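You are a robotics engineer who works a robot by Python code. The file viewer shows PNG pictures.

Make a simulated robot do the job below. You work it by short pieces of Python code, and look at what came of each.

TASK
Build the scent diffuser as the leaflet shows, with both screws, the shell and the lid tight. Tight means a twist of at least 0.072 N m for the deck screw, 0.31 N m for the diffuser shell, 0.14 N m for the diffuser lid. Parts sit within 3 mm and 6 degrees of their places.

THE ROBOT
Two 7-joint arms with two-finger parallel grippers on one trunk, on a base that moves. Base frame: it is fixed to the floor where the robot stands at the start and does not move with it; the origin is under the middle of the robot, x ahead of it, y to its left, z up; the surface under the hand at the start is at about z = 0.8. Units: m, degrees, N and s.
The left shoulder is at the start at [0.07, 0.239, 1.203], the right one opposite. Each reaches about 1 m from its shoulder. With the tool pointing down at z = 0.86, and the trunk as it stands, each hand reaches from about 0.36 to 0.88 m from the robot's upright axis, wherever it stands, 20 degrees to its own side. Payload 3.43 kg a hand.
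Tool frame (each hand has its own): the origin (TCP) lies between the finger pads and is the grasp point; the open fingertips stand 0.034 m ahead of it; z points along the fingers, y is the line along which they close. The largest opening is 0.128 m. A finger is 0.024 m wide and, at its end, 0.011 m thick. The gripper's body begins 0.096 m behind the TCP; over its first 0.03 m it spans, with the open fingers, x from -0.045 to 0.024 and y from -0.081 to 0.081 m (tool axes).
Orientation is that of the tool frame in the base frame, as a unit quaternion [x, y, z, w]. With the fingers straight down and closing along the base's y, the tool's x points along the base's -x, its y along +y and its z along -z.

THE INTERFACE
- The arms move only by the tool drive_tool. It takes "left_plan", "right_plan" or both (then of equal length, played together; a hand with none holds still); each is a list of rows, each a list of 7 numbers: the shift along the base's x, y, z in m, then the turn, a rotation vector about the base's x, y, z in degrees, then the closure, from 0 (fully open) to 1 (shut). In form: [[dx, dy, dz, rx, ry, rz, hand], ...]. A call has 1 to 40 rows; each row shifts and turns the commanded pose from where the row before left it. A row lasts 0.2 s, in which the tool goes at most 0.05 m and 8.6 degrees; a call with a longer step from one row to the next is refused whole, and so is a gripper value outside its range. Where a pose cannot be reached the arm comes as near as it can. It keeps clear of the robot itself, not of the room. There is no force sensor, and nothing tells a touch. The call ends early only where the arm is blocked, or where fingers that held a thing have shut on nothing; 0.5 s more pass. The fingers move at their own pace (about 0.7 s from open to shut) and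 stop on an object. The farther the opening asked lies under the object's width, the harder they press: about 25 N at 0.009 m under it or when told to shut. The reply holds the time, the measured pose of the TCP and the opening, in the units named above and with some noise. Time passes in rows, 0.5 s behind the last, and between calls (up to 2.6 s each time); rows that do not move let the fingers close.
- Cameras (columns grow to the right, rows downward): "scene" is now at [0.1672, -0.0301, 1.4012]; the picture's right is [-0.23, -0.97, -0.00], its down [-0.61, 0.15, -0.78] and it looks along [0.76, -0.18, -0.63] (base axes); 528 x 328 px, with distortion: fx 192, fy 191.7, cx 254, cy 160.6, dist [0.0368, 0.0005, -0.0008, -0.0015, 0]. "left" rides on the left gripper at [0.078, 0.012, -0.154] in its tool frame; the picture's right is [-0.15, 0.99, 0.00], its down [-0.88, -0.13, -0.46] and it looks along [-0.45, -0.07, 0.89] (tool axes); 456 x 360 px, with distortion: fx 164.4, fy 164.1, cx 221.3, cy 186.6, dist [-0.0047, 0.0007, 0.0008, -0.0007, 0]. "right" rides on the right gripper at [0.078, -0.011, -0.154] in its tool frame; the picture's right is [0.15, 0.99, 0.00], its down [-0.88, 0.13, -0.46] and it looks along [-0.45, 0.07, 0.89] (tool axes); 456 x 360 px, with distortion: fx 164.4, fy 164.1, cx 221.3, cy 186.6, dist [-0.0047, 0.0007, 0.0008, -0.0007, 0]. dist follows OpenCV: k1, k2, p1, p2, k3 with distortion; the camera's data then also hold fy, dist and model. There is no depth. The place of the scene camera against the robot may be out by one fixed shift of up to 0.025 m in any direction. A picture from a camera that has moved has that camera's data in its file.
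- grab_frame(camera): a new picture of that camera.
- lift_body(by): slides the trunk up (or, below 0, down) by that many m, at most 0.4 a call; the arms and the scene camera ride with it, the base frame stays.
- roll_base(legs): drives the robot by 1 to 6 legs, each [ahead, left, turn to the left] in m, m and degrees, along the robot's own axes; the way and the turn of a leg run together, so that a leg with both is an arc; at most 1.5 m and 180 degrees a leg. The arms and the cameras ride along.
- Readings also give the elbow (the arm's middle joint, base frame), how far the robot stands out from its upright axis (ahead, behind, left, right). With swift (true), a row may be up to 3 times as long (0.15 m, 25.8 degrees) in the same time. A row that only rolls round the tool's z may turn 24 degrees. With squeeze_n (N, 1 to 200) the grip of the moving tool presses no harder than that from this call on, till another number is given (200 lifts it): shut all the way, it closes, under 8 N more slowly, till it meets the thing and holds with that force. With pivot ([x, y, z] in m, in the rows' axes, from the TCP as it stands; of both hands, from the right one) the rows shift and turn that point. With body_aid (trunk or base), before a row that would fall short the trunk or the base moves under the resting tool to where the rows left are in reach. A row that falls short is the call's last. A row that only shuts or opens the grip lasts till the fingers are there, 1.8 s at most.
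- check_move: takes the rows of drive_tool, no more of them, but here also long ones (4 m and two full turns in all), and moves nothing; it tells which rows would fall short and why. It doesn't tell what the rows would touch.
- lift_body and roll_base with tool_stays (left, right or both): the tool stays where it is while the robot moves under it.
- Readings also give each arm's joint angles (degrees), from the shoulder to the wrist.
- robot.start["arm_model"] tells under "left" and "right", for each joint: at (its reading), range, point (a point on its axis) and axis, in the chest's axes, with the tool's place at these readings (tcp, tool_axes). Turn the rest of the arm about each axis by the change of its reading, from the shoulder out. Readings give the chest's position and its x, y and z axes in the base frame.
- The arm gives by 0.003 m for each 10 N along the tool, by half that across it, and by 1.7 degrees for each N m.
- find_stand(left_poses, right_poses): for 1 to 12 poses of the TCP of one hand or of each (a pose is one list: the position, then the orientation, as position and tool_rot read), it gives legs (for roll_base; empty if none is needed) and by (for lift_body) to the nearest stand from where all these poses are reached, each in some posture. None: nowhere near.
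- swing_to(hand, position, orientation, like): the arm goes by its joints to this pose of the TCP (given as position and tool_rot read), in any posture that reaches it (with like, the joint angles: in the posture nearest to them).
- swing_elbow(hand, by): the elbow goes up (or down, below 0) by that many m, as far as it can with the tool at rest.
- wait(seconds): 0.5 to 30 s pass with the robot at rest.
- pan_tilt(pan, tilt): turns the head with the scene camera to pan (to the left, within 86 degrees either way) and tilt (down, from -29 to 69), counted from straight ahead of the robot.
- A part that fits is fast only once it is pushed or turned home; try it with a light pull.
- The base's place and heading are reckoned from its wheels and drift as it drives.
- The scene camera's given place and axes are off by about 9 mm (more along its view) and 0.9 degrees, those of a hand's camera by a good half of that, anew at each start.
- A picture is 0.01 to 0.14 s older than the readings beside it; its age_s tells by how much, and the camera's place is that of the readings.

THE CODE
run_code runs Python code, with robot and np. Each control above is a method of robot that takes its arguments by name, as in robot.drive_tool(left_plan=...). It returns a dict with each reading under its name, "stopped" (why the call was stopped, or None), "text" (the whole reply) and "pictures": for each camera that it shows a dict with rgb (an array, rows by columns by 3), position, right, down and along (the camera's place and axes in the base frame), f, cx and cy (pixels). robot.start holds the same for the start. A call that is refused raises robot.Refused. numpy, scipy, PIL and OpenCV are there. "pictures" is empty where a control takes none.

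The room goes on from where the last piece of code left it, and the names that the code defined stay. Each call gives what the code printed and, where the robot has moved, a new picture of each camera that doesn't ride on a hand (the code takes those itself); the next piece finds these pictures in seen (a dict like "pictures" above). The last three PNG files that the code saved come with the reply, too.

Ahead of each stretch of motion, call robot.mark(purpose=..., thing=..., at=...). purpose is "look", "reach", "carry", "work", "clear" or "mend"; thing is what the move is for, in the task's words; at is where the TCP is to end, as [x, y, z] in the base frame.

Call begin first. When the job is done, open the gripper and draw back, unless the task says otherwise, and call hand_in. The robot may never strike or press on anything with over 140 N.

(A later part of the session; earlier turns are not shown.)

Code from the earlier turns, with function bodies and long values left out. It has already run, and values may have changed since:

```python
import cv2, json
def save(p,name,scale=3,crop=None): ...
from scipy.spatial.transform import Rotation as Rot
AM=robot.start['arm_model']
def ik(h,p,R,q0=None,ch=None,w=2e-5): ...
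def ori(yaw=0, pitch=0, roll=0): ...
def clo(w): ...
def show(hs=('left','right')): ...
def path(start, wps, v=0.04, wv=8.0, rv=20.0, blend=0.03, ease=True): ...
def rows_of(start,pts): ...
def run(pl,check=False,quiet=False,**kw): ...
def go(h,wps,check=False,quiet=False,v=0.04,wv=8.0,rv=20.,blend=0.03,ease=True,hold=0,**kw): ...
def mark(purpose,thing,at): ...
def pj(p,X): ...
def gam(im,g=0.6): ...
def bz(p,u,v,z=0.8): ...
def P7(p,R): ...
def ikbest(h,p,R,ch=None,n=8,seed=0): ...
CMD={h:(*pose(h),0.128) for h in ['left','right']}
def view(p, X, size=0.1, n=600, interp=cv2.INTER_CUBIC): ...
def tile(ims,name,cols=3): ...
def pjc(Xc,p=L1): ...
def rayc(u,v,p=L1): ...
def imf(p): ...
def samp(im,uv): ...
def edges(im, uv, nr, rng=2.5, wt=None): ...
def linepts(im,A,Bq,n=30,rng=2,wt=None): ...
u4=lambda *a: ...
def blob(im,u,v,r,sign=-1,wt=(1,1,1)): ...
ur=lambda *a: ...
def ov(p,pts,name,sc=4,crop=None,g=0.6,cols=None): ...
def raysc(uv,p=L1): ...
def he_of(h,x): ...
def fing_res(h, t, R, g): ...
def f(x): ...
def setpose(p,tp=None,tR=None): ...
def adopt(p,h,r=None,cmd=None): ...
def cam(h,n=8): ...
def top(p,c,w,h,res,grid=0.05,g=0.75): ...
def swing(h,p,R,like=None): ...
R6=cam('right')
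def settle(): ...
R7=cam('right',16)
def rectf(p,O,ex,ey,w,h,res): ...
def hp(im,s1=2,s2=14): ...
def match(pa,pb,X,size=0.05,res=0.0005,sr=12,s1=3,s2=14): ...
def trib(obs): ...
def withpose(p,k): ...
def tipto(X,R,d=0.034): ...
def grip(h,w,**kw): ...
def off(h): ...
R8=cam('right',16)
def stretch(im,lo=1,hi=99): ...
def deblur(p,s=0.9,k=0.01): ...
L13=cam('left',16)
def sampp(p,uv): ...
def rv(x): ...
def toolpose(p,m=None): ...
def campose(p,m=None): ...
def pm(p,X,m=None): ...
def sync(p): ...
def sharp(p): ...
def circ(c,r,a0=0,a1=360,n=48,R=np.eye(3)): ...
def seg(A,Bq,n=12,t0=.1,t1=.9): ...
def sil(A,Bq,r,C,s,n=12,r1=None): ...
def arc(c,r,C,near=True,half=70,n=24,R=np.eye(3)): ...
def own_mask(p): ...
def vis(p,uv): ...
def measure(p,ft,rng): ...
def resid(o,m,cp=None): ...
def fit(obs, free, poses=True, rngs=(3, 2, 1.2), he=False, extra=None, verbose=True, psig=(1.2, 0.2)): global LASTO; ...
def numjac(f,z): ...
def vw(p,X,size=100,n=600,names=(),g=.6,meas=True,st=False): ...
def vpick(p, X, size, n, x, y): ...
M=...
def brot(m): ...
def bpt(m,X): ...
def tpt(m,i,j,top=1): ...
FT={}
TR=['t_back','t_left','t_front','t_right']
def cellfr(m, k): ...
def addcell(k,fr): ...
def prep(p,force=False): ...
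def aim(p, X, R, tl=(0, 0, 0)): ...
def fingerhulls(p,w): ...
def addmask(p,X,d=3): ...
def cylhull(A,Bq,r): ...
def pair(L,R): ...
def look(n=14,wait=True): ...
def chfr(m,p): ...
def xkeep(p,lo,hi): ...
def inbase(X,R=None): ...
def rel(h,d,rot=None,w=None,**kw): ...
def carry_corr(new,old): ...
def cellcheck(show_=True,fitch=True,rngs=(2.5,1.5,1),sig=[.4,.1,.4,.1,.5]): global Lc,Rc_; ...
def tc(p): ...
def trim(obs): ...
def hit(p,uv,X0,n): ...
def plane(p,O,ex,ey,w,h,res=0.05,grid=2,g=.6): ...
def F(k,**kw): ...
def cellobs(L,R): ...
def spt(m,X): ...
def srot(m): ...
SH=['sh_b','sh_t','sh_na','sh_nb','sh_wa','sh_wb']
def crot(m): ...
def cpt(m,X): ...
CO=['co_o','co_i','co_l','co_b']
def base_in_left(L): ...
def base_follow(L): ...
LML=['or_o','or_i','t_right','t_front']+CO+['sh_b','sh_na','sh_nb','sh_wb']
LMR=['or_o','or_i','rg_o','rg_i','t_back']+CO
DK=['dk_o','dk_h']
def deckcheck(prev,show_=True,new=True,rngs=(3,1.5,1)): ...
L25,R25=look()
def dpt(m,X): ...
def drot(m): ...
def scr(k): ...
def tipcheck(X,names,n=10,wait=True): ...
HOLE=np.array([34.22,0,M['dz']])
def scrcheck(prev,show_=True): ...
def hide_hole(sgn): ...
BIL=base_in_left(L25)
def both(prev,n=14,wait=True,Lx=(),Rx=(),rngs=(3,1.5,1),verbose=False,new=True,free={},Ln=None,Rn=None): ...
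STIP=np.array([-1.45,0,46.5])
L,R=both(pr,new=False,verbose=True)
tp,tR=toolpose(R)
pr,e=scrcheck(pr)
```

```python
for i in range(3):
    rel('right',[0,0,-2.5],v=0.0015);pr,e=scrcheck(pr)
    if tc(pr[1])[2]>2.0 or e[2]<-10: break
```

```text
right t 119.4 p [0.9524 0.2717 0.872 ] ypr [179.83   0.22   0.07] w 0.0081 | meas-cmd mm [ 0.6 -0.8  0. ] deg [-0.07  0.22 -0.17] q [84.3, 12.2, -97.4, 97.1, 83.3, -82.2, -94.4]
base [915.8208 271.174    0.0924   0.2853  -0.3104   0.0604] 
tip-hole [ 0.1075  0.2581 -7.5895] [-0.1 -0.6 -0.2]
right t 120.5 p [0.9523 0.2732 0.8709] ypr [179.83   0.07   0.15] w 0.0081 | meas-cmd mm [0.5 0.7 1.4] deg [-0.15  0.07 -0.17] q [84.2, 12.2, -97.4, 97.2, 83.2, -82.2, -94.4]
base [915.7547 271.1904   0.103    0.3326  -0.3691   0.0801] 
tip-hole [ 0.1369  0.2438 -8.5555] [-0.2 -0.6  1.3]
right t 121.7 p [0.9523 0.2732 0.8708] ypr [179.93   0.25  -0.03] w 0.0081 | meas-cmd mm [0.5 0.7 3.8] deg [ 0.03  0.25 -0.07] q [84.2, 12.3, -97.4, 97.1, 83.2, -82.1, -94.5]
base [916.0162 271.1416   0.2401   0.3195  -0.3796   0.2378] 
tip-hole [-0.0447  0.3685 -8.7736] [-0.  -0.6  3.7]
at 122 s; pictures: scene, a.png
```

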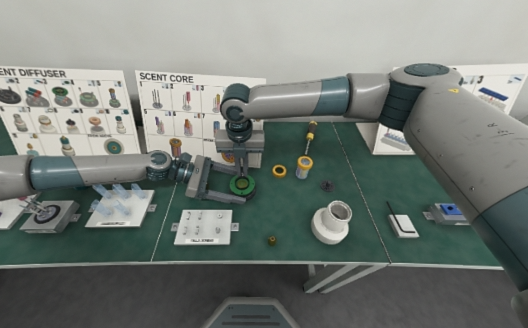

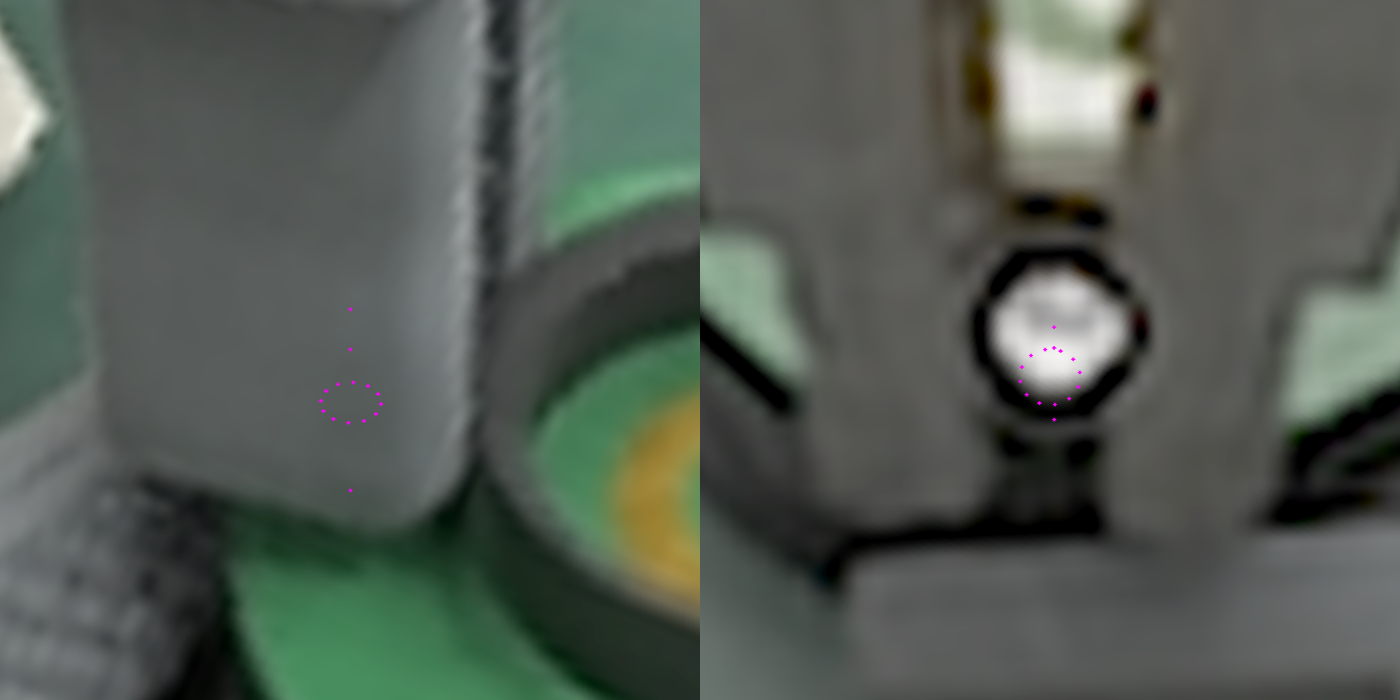

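```python
XS=np.r_[M['s1'][:2]+[-3,0],823.0]
ts=(XS+[0,0,34+8]-[2.0,-0.4,0.3])/1000
p,R,w=CMD['right'];p1=p+[0,0,0.003]
mark('clear','deck screw',p+[0,0,0.03])
run({'right':[(p1,R,0),(p1,R,0.014)]},quiet=True)
mark('reach','deck screw',ts-[0,0,0.008])
pa=path(CMD['right'],[(p1+[0,0,0.012],)],v=0.008,ease=False)
run({'right':pa+path(pa[-1],[(p1+[-0.005,0,0.035],),([0.80,0.32,0.90],None,0.018),(ts+[0,0,0.012],),(ts,)],v=0.035)})
L30,R30,e=tipcheck(XS,TR+['dk_o','dk_g']);carry_corr((L30,),pr[:1]);fit([(L30,LML+['dk_o','sk_b'])],{},verbose=False)
tile([vw(L30,bpt(M,HOLE+[0,0,3]),40,600,[circ(bpt(M,HOLE+[0,0,z]),r,n=16)[0] for z,r in((5.4,4.2),(9,3))],g=.8)]+[vw(p,XS,60,600,scr('s1'),g=.8) for p in(L30,R30)],'a.png',3)
```

```text
right t 125.8 p [0.7694 0.3336 0.8637] ypr [179.83   0.15  -0.07] w 0.017 | meas-cmd mm [ 1.5 -1.  -1. ] deg [ 0.07  0.15 -0.17] q [83.4, 1.5, -100.3, 118.6, 78.9, -84.1, -62.0]
tip err [-0.4901 -1.3758  7.6091] [179.812    0.2486  -0.1093] [ 1.7 -1.8 -0.1] 107
at 126 s; pictures: scene, a.png
```

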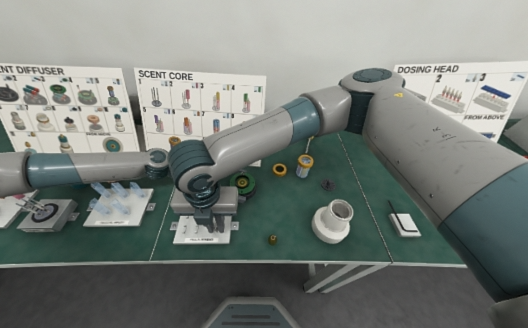

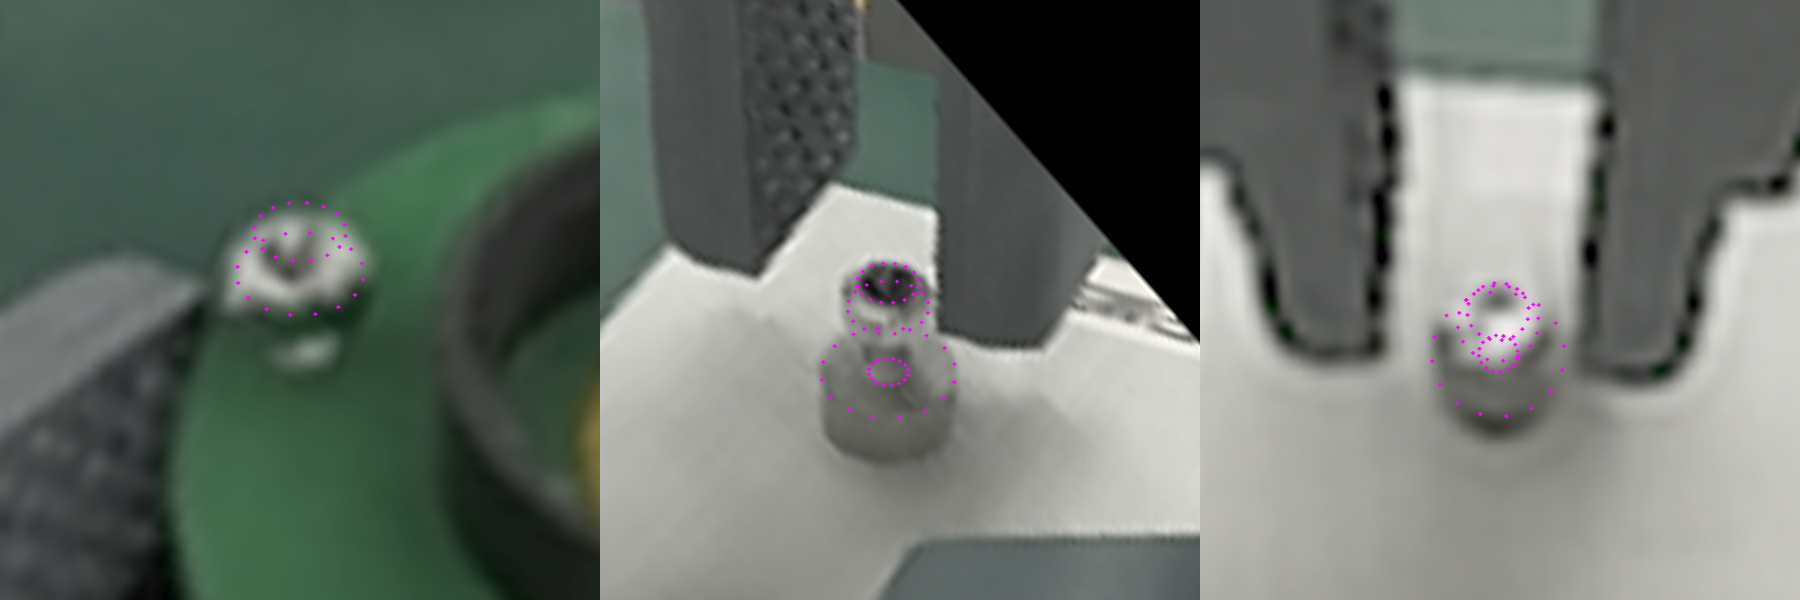

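```python
rel('right',[0.2,1.0,-7.6],w=0.0135,v=0.005)
L31,R31,e=tipcheck(XS,TR+['dk_o','dk_g'])
if abs(e[1])<0.9 and -1.5<e[2]<1.2:
    grip('right',0);L32,R32,e=tipcheck(XS,TR+['dk_o','dk_g'],wait=False)
    STIP=np.array([3-e[0],0.1,46.5+0.6+e[2]]);print(STIP);HOLE=np.array([-34.22,0,M['dz']]);hide_hole(1)
    mark('carry','deck screw',bpt(M,[-37.2,0,72])/1000)
    p=CMD['right'][0]
    pa=path(CMD['right'],[(p+[0,0,0.012],)],v=0.005,ease=False)
    tq=(bpt(M,HOLE+[0,0,4])-ori(180)@STIP-[0.5,-0.6,1.0])/1000
    run({'right':pa+path(pa[-1],[(p+[0.005,0,0.05],),(tq+[0,0,0.025],),(tq,)],v=0.02)})
    pr,e=scrcheck(pr)
```

```text
right t 127.3 p [0.7676 0.336  0.8568] ypr [179.93   0.25  -0.03] w 0.0143 | meas-cmd mm [-0.5  0.4 -0.3] deg [ 0.03  0.25 -0.07] q [82.7, 1.3, -100.8, 118.1, 78.3, -83.8, -62.0]
tip err [-1.6781  0.2588  0.1788] [179.819    0.2832  -0.1162] [ 0.3 -1.2  0.1] 100
right t 128.4 p [0.7676 0.3345 0.8571] ypr [179.93   0.25  -0.03] w 0.0082 | meas-cmd mm [-0.5 -1.1  0. ] deg [ 0.03  0.25 -0.07] q [82.7, 1.3, -100.8, 118.1, 78.3, -83.8, -62.0]
tip err [-1.7713  0.0432  0.2755] [179.826    0.2741  -0.0804] [ 0.2 -1.4  0.2] 100
[ 4.7713  0.1    47.3755]
right t 131.5 p [0.8767 0.2716 0.884 ] ypr [179.83   0.07   0.15] w 0.0082 | meas-cmd mm [ 0.  -0.3  0.4] deg [-0.15  0.07 -0.17] q [85.0, 13.0, -98.2, 110.8, 81.8, -83.1, -81.5]
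base [916.4561 271.4596   0.0439   0.3895  -0.3349  -0.0179] 
tip-hole [0.1942 0.2083 2.8383] [ 1.  -0.2 -0.5]
at 132 s; pictures: scene, a.png
```

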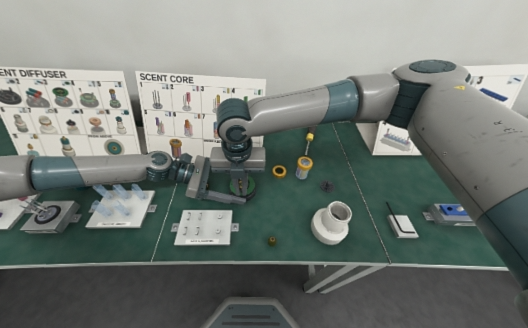

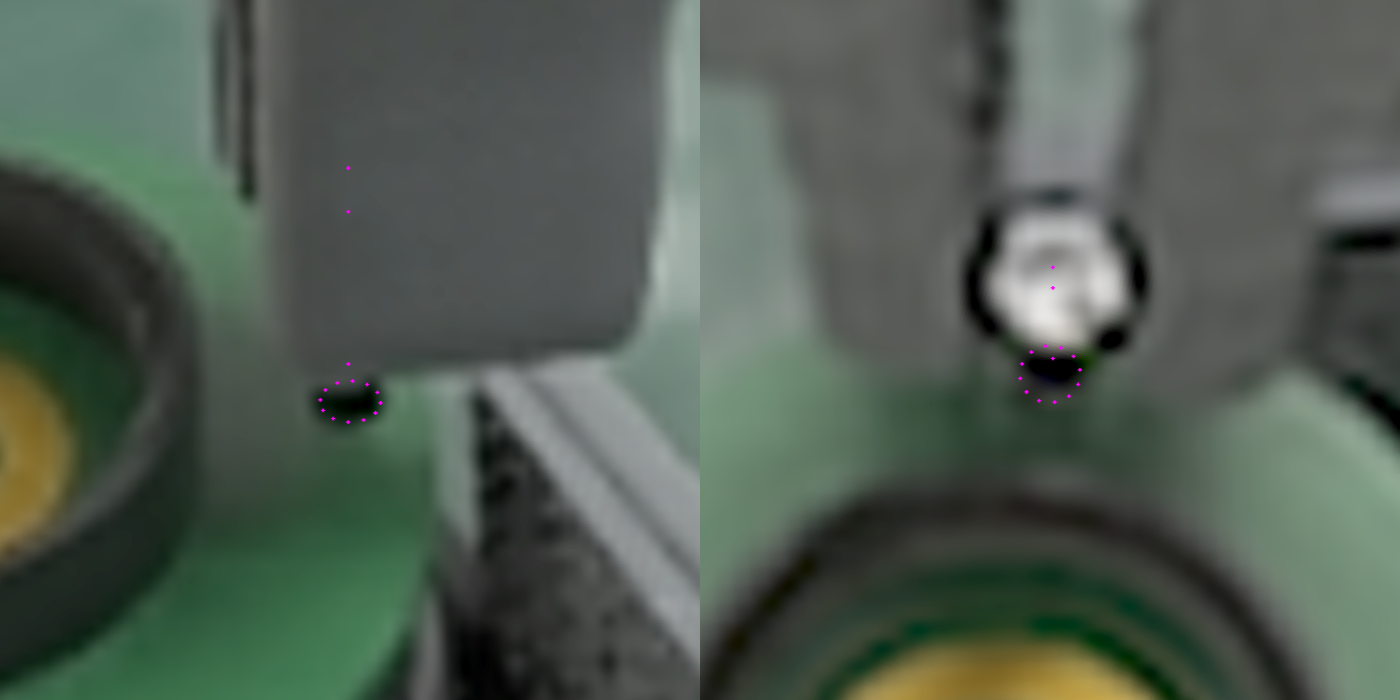

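```python
mark('work','deck screw',bpt(M,[-39,0,72])/1000)
rel('right',[0,-0.1,-5.0],v=0.0015);pr,e=scrcheck(pr)
if tc(pr[1])[2]<1.5 and e[2]<-1.2:
    rel('right',[-e[0]*.4,-e[1]*.4,-10.5-e[2]],v=0.002);pr,e=scrcheck(pr)
```

```text
right t 133.2 p [0.8776 0.2721 0.8775] ypr [179.83  -0.     0.  ] w 0.0082 | meas-cmd mm [ 0.9  0.3 -1.1] deg [ 0.    0.   -0.17] q [84.6, 13.0, -98.5, 110.7, 81.3, -82.8, -81.6]
base [916.4356 271.4233   0.0601   0.3477  -0.3308   0.0178] 
tip-hole [ 0.2008 -0.076  -2.0919] [ 1.  -0.4 -0.4]
right t 134.9 p [0.878  0.2731 0.8714] ypr [179.83   0.07   0.15] w 0.0082 | meas-cmd mm [1.4 1.3 1.2] deg [-0.15  0.07 -0.17] q [83.9, 12.9, -98.9, 110.3, 80.6, -82.5, -81.6]
base [916.506  271.5839   0.015    0.2328  -0.3613  -0.0417] 
tip-hole [ 0.0144 -0.0794 -9.6955] [ 1.  -0.2  0.3]
at 135 s; pictures: scene, a.png
```

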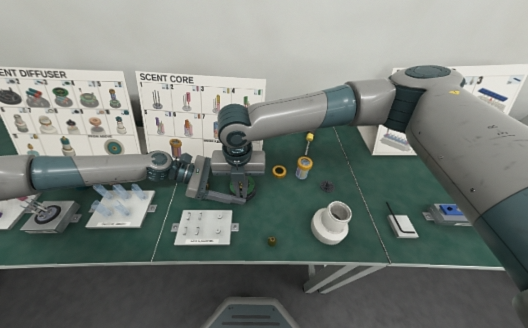

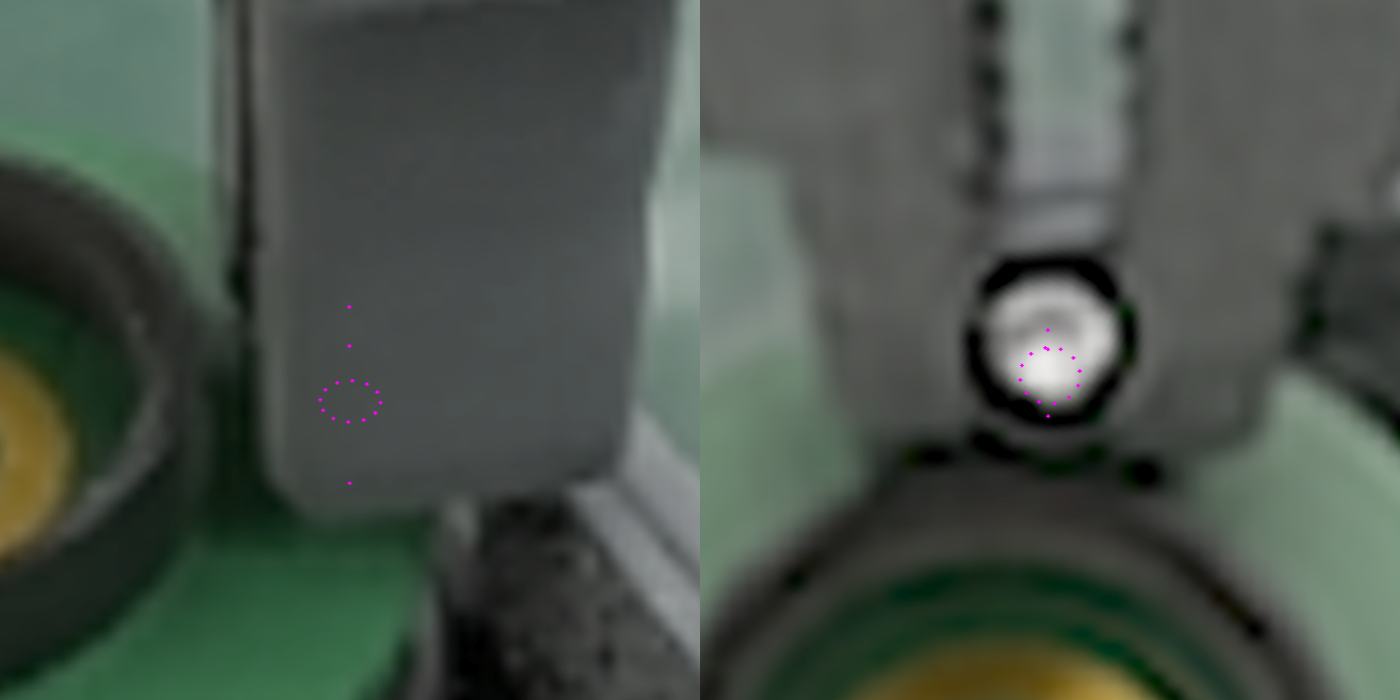

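```python
p,R,w=CMD['right'];p1=p+[0,0,0.0005]
mark('clear','deck screw',[0.93,0.18,0.95])
run({'right':[(p1,R,0.014)]},quiet=True)
pa=path(CMD['right'],[(p1+[0,0,0.012],)],v=0.008,ease=False)
run({'right':pa+path(pa[-1],[(p1+[0,0,0.035],),([0.91,0.19,0.95],ori(125),0.03)],v=0.035)})
FT['dk_h']['f']=lambda m,C,p:dpt(m,[[0,s*35.2,0.3] for s in(1,-1)]);FT['dk_h']['sig']=.5
L33,R33=both(pr,Rx=['dk_h']+TR);S33=cam('scene')
print(trim([(L13,u4(660,437)),(R7,u4(1187,428)),(R6,u4(818,668))]),trim([(L13,u4(535,428)),(R7,u4(908,290)),(R6,u4(668,702))]))
prep(R8)
tile([top(sharp(p),[1.16,0.0,0.8155],0.15,0.25,0.00025,0.01) for p in(R7,R8)]+[top(S33,[1.16,0.0,0.8155],0.15,0.25,0.00025,0.01)],'b.png',3)
tile([vw(p,bpt(M,[s*34.22,0,M['dz']+4]),26,450,[circ(bpt(M,[s*34.22,0,M['dz']+z]),r,n=16)[0] for z,r in((4.2,4.6),(7.8,3))],g=.8,st=True) for p in(L33,R33) for s in(1,-1)],'a.png',4)
```

```text
right t 138.7 p [0.9125 0.1897 0.95  ] ypr [124.92   0.25  -0.07] w 0.0291 | meas-cmd mm [ 2.5 -0.3  0. ] deg [ 0.24  0.08 -0.08] q [89.7, 24.7, -92.8, 114.0, 88.4, -87.2, -35.9]
(array([1054.9104,   40.771 ,  805.6621]), [array([-0.6, -0.1]), array([-0. ,  0.2]), array([ 0.4, -0.5])]) (array([1148.4473,    8.6087,  810.3528]), [array([-1.4,  0.2]), array([ 2.2, -0.1]), array([-0. , -0.6])])
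at 139 s; pictures: scene, b.png, a.png
```

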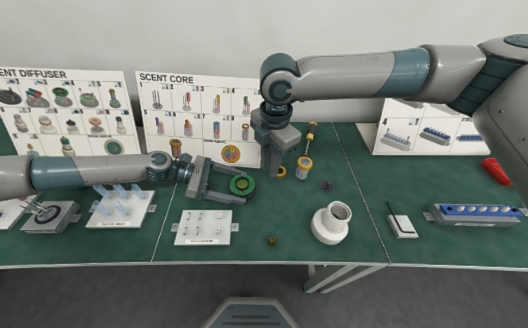

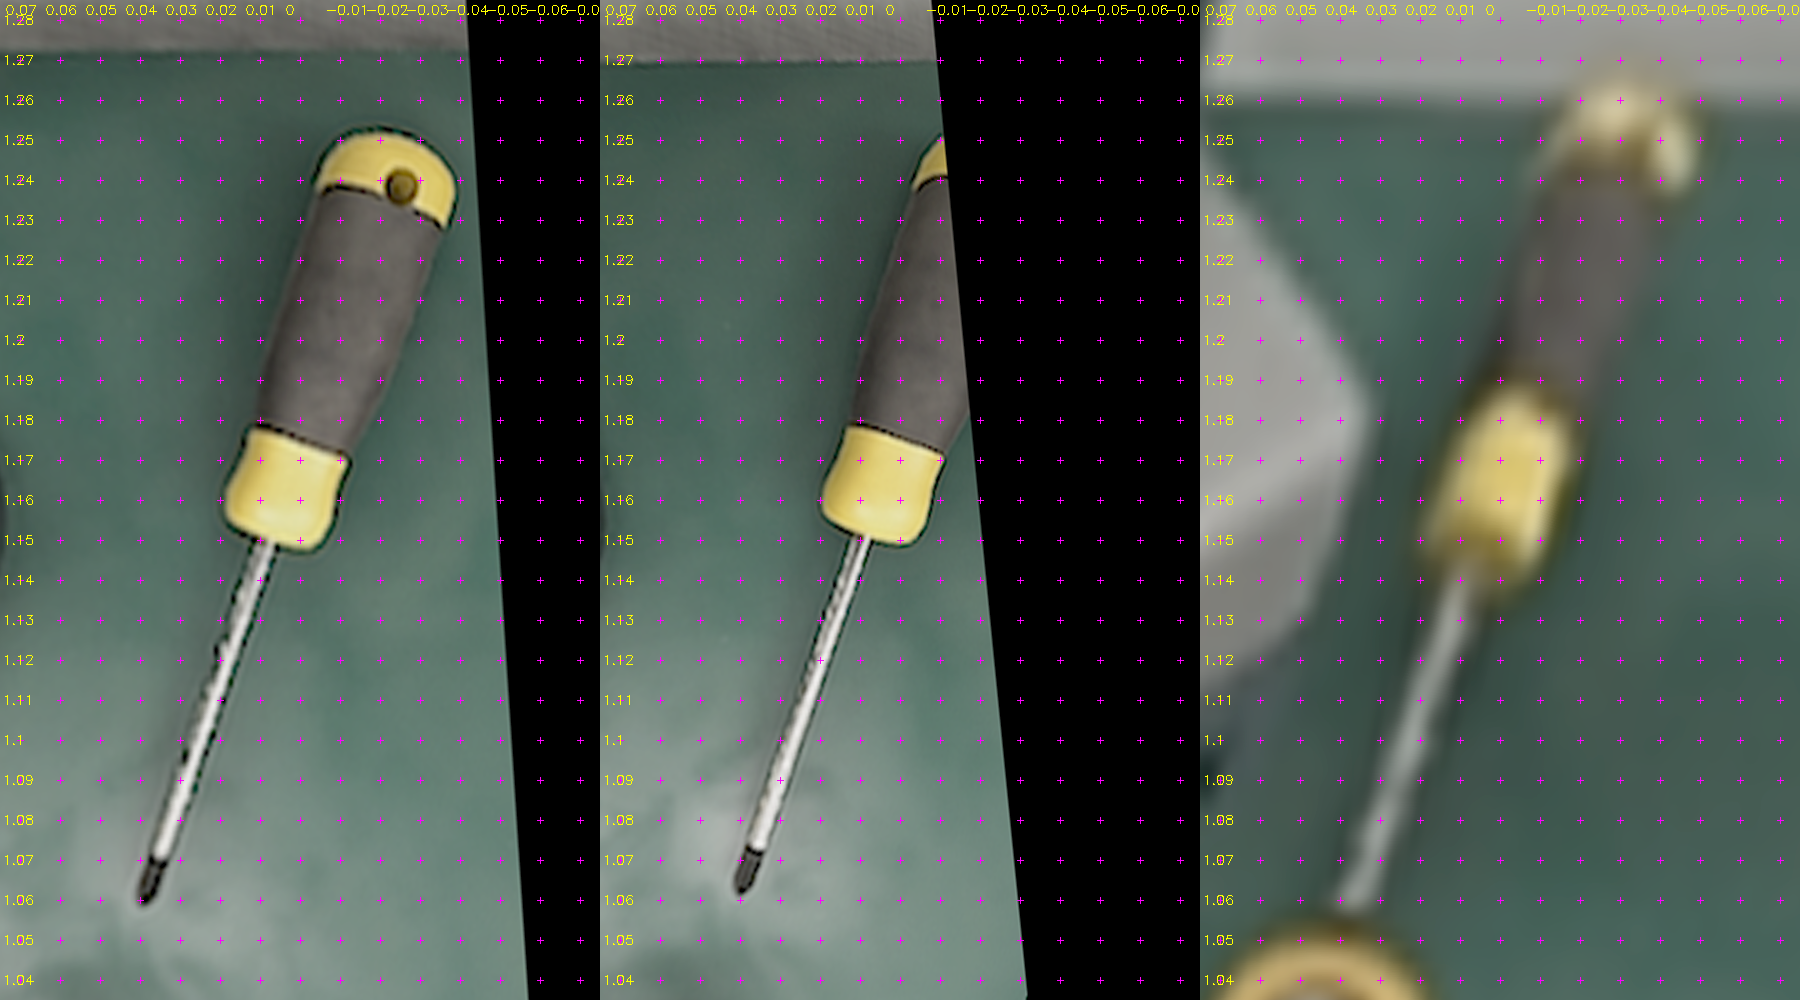

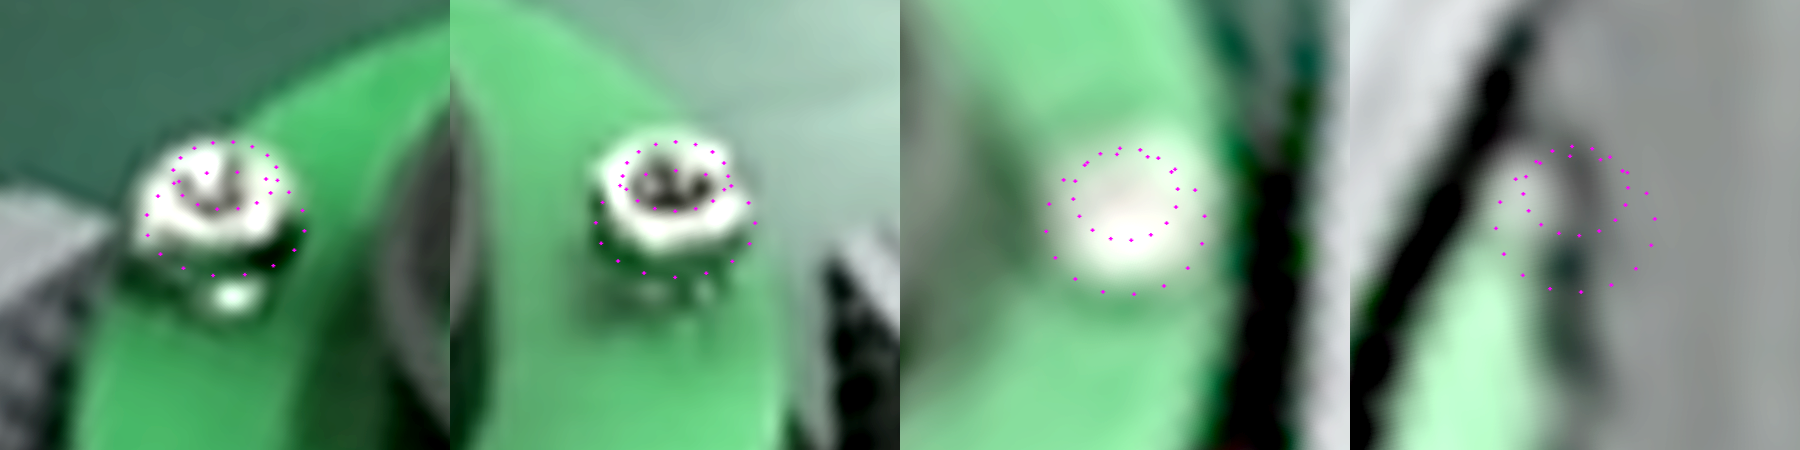

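```python
import inspect
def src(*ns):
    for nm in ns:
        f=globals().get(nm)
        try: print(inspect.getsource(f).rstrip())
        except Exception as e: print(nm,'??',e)
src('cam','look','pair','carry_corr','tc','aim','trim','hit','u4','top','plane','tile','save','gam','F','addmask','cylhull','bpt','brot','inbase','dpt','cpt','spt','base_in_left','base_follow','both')
```

```text
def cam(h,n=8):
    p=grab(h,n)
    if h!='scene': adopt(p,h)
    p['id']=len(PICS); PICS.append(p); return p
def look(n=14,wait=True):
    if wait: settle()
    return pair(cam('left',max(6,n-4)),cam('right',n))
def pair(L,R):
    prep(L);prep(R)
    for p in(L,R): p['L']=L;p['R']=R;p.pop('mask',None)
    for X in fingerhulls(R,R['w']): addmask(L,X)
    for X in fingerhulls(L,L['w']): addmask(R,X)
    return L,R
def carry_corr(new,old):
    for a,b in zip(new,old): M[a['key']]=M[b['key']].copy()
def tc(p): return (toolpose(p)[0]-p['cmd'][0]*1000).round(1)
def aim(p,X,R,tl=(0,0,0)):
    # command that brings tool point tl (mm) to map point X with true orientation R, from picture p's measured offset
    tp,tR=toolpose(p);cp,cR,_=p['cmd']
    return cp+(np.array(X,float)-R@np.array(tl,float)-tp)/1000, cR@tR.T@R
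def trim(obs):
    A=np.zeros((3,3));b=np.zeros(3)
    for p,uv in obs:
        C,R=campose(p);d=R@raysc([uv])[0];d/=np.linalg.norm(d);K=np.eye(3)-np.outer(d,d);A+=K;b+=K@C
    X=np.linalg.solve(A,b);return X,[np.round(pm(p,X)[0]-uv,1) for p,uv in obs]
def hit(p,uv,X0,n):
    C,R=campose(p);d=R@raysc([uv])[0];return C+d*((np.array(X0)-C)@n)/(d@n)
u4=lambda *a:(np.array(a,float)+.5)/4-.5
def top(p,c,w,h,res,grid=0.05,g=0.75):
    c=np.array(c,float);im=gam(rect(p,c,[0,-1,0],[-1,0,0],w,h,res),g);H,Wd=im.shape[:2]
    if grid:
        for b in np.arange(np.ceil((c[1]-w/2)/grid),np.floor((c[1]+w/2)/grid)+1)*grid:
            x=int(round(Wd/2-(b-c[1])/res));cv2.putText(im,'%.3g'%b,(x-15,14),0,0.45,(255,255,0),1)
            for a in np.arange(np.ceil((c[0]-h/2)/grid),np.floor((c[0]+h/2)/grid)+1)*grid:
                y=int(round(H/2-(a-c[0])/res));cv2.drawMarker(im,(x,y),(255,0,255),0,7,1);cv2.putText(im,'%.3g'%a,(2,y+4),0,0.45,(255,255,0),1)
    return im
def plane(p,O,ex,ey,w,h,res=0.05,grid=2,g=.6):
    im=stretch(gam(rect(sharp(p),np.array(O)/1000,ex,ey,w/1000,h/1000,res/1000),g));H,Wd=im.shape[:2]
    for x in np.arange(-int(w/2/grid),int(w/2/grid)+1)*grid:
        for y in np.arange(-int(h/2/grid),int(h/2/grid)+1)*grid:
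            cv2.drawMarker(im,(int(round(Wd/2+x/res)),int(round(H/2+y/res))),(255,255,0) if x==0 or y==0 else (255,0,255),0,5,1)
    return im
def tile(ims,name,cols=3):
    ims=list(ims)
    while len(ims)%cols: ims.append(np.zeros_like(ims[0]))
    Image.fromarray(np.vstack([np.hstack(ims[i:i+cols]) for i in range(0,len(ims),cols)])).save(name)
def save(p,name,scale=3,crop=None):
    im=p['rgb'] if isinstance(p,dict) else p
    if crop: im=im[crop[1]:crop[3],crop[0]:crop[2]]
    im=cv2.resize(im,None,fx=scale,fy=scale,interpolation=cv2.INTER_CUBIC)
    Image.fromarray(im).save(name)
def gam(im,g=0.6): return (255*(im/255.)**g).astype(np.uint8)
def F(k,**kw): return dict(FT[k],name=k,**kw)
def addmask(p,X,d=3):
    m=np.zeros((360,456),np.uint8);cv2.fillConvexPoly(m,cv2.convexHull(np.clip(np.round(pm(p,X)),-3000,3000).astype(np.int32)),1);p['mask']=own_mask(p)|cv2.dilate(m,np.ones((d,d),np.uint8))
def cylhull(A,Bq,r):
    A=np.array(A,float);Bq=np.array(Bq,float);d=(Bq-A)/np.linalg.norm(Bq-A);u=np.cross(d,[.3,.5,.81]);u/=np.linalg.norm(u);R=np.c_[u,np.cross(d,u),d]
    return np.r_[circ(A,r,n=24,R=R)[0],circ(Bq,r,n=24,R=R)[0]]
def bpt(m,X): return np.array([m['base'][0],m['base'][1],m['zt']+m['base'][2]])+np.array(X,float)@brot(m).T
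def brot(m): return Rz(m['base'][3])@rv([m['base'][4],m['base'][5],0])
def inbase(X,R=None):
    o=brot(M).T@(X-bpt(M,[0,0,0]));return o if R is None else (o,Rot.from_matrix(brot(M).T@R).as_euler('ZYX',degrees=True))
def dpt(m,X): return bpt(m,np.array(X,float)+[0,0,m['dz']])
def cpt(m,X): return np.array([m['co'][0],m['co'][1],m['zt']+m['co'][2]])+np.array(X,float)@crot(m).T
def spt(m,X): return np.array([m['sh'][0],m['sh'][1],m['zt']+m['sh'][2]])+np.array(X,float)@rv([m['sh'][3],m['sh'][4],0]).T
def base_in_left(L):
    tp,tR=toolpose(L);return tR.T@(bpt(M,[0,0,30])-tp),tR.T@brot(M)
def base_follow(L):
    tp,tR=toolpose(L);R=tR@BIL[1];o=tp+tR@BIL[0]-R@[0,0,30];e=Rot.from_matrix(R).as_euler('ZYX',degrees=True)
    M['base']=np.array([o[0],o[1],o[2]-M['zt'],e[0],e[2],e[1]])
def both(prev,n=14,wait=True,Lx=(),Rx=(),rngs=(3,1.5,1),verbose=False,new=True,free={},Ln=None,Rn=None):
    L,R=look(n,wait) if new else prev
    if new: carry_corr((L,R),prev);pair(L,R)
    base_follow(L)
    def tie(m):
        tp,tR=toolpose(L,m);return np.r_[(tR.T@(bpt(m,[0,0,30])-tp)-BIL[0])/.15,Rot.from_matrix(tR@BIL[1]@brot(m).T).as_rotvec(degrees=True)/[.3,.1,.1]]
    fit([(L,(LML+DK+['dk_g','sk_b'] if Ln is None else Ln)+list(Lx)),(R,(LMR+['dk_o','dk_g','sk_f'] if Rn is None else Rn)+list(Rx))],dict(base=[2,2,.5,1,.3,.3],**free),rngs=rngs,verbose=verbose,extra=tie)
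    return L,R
at 139 s; pictures: none, as the robot has not moved
```

```python
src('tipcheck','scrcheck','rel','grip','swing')
print(STIP,HOLE)
print(CMD); show()
for h in ('left','right'): print(h,AM[h]['range'])
S=robot.grab_frame(camera='scene')['pictures']['scene']
l=robot.grab_frame(camera='left')['pictures']['left'];r=robot.grab_frame(camera='right')['pictures']['right']
from PIL import Image
Image.fromarray(cv2.resize(S['rgb'],None,fx=2.5,fy=2.5,interpolation=cv2.INTER_CUBIC)).save('a.png')
Image.fromarray(cv2.resize(np.hstack([l['rgb'],r['rgb']]),None,fx=2,fy=2,interpolation=cv2.INTER_CUBIC)).save('b.png')
```

```text
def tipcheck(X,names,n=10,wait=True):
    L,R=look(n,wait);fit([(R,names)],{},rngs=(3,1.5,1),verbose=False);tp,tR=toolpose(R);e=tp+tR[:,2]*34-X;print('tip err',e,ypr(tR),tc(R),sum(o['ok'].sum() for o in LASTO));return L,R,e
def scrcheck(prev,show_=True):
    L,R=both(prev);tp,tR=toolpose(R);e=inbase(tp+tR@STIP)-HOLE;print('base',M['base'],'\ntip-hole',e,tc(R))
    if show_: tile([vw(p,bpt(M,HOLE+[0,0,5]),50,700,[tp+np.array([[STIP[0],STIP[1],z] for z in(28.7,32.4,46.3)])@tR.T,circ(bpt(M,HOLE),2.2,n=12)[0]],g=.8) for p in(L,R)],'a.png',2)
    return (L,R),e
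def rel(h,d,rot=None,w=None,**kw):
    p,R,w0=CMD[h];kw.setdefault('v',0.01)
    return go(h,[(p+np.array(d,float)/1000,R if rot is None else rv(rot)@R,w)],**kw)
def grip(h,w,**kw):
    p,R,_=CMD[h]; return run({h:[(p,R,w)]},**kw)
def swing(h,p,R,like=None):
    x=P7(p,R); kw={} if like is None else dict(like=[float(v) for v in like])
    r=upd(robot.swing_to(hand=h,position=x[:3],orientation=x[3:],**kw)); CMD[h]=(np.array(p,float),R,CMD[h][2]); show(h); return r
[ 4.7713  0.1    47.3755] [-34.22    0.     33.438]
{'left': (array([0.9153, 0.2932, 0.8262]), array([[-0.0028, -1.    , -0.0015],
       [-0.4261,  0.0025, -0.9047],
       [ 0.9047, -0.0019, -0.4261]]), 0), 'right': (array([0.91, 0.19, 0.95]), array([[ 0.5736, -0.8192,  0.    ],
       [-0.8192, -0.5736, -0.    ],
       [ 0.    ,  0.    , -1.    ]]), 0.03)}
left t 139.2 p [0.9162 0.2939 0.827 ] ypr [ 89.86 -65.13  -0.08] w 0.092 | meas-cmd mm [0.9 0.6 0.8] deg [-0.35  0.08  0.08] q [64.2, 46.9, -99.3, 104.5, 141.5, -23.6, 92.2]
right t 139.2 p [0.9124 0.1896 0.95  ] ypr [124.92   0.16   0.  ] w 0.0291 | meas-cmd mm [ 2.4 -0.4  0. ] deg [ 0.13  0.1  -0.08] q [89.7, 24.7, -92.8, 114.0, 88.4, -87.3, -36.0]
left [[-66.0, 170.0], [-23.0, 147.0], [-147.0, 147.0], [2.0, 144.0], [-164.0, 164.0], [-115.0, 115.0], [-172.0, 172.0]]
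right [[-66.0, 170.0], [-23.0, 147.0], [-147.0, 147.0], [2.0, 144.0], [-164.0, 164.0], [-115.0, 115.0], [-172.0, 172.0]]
at 139 s; pictures: a.png, b.png
```

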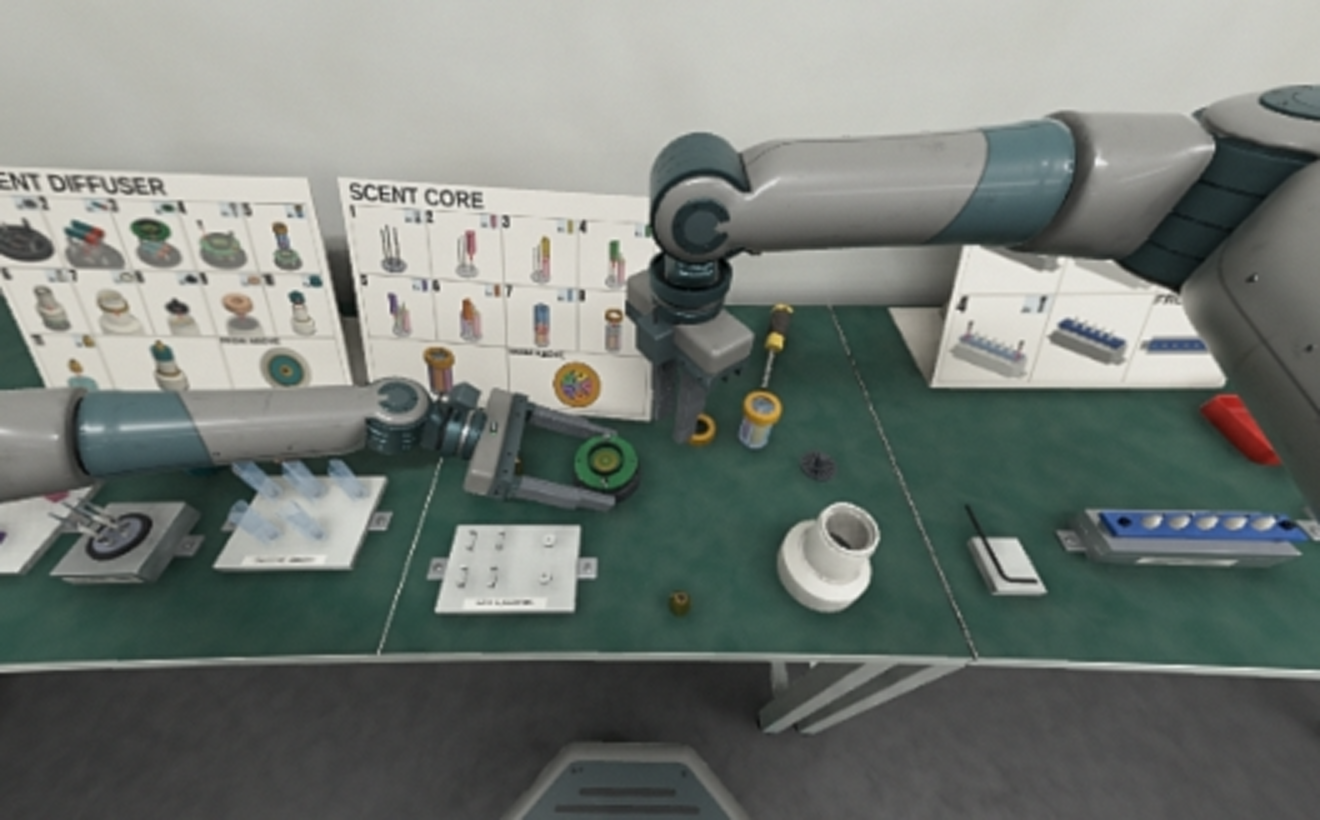

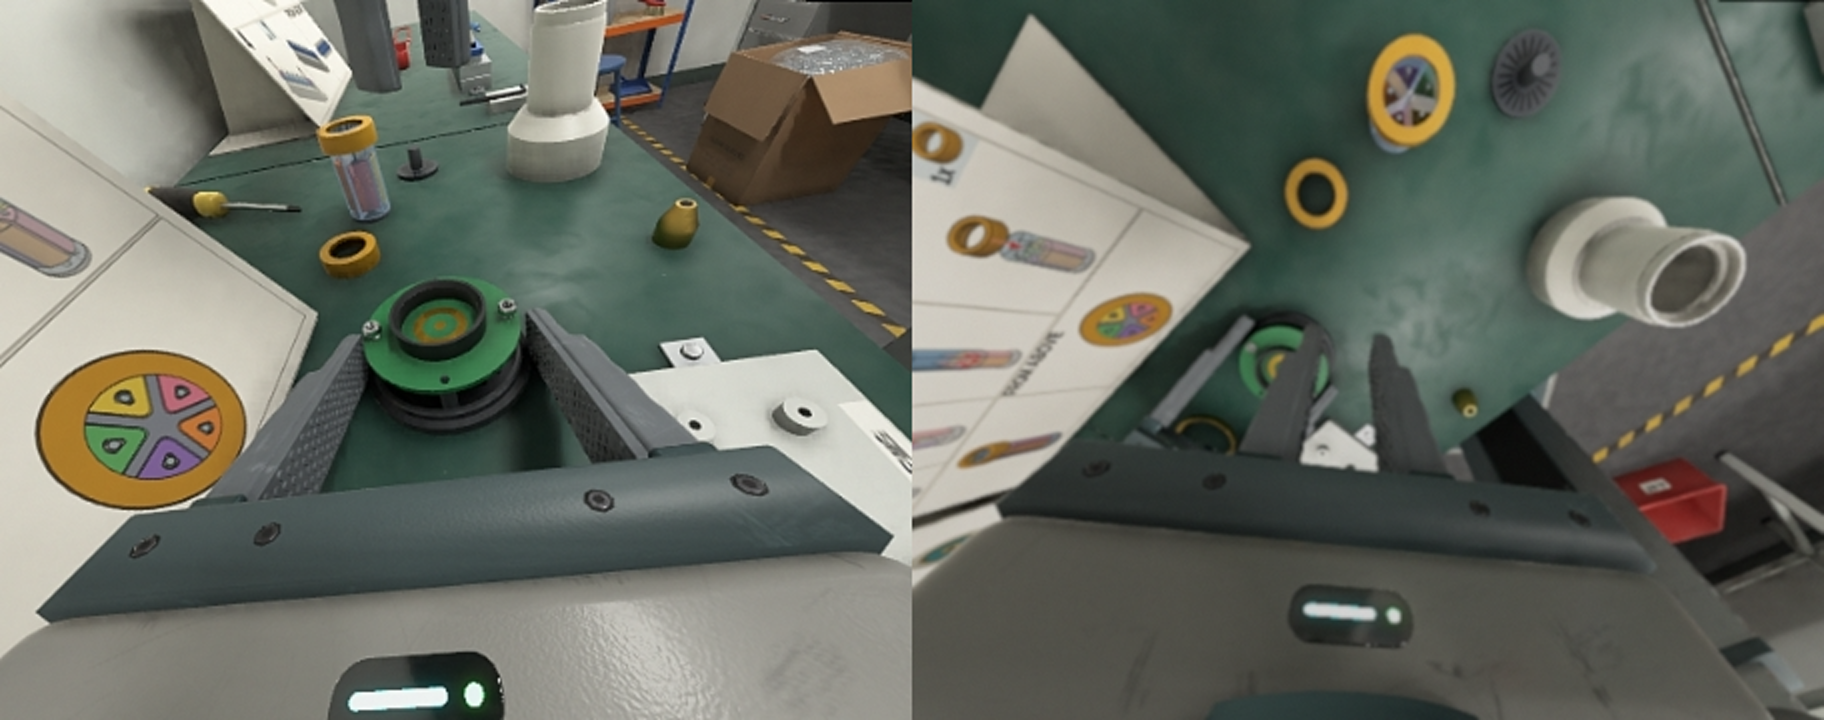

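```python
L34,R34=look(14,False); carry_corr((L34,R34),(L33,R33))
fit([(L34,LML),(R34,['or_o','or_i']+CO+SH)],{},verbose=True)
DT=np.array([1054.9,40.8,805.7]);DJ=np.array([1148.5,8.6,811]);DE=np.array([1251,-26,816.])
tile([vw(L34,DJ,260,900,[np.array([DT,DJ,DE])],g=.8)],'a.png',1)
Rg=ori(-19,10)
G=DJ+(DE-DJ)/np.linalg.norm(DE-DJ)*50
print(G)
pre=tipto(G/1000+[0,0,-0.009],Rg)-Rg[:,2]*0.055
print(pre)
go('right',[((0.99,0.06,0.965),ori(45,3),0.05),(pre,Rg,0.07)],check=True)
print(ik('right',pre,Rg))
```

```text
P113 [-0.07  0.16 -0.46  0.08 -0.09  0.11] +- [0.37 0.19 0.2  0.06 0.07 0.09]
P114 [-0.48 -0.83  0.46 -0.01  0.03  0.21] +- [0.23 0.15 0.23 0.08 0.08 0.03]
P113 left or_o:24/0.06 or_i:24/0.10 t_right:9/0.17 t_front:5/0.02 co_o:28/0.14 co_i:20/0.15 co_l:24/0.26 co_b:0/0.00 sh_b:27/0.10 sh_na:12/0.21 sh_nb:8/0.80 sh_wb:4/0.09
P114 right or_o:24/0.07 or_i:24/0.06 co_o:30/0.11 co_i:20/0.09 co_l:16/0.51 co_b:21/0.18 sh_b:25/0.16 sh_t:24/0.12 sh_na:12/0.10 sh_nb:12/0.11 sh_wa:12/0.16 sh_wb:12/0.05
[1195.8232   -7.3745  813.3084]
[ 1.1812 -0.0023  0.892 ]
20 rows; every row is in reach
(array([ 82.3432,  27.9284, -88.6055,  65.6716,  76.3683, -79.6374,  57.6797]), np.float64(9.223859852024871e-06))
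at 139 s; pictures: scene, a.png
```

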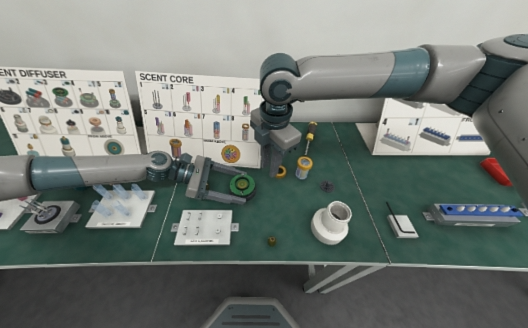

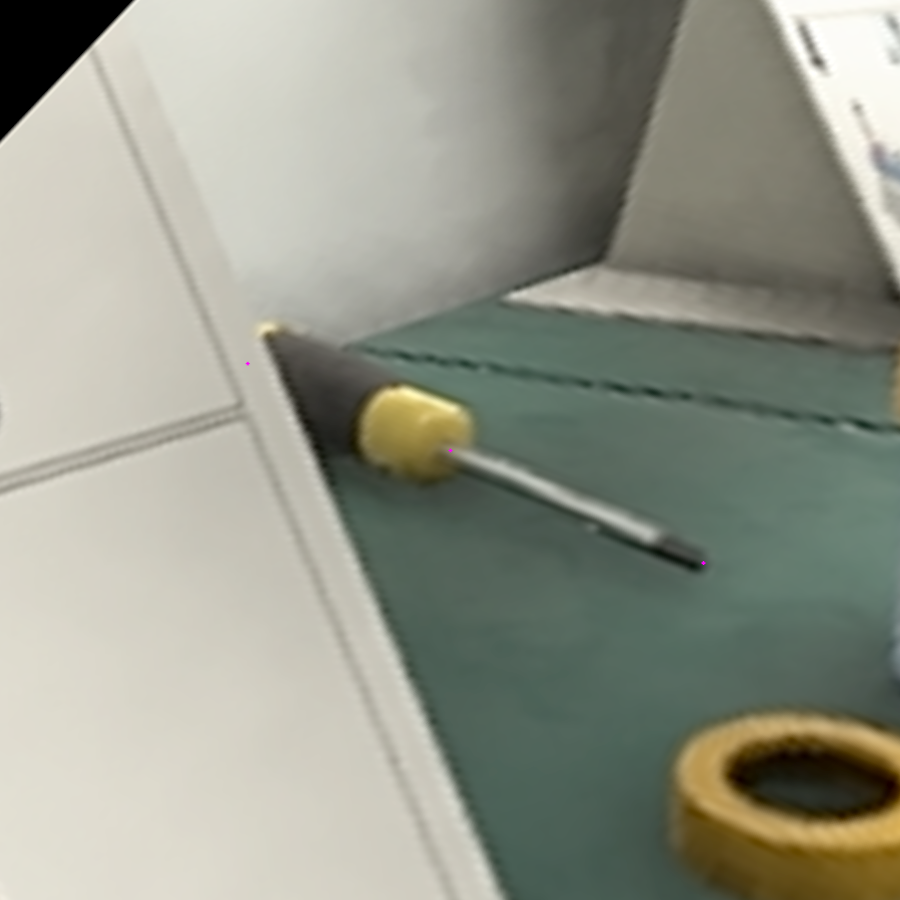

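```python
gp=tipto(G/1000+[0,0,-0.009],Rg)
mark('reach','screwdriver',gp)
go('right',[((0.99,0.06,0.965),ori(45,3),0.05),(pre,Rg,0.07)])
L35,R35=look(16)
M[L35['key']]=M[L34['key']].copy()
save(gam(sharp(R35)['rgb'],.7),'a.png',3)
tile([top(sharp(R35),[1.16,0.0,0.812],0.16,0.28,0.00025,0.02)],'b.png',1)
```

```text
right t 143.7 p [ 1.1815 -0.0012  0.89  ] ypr [-19.09   9.65   0.03] w 0.0702 | meas-cmd mm [ 0.3  1.1 -2. ] deg [ 0.14  0.32 -0.09] q [83.5, 28.1, -91.5, 66.6, 78.0, -78.2, 58.8]
at 144 s; pictures: scene, a.png, b.png
```

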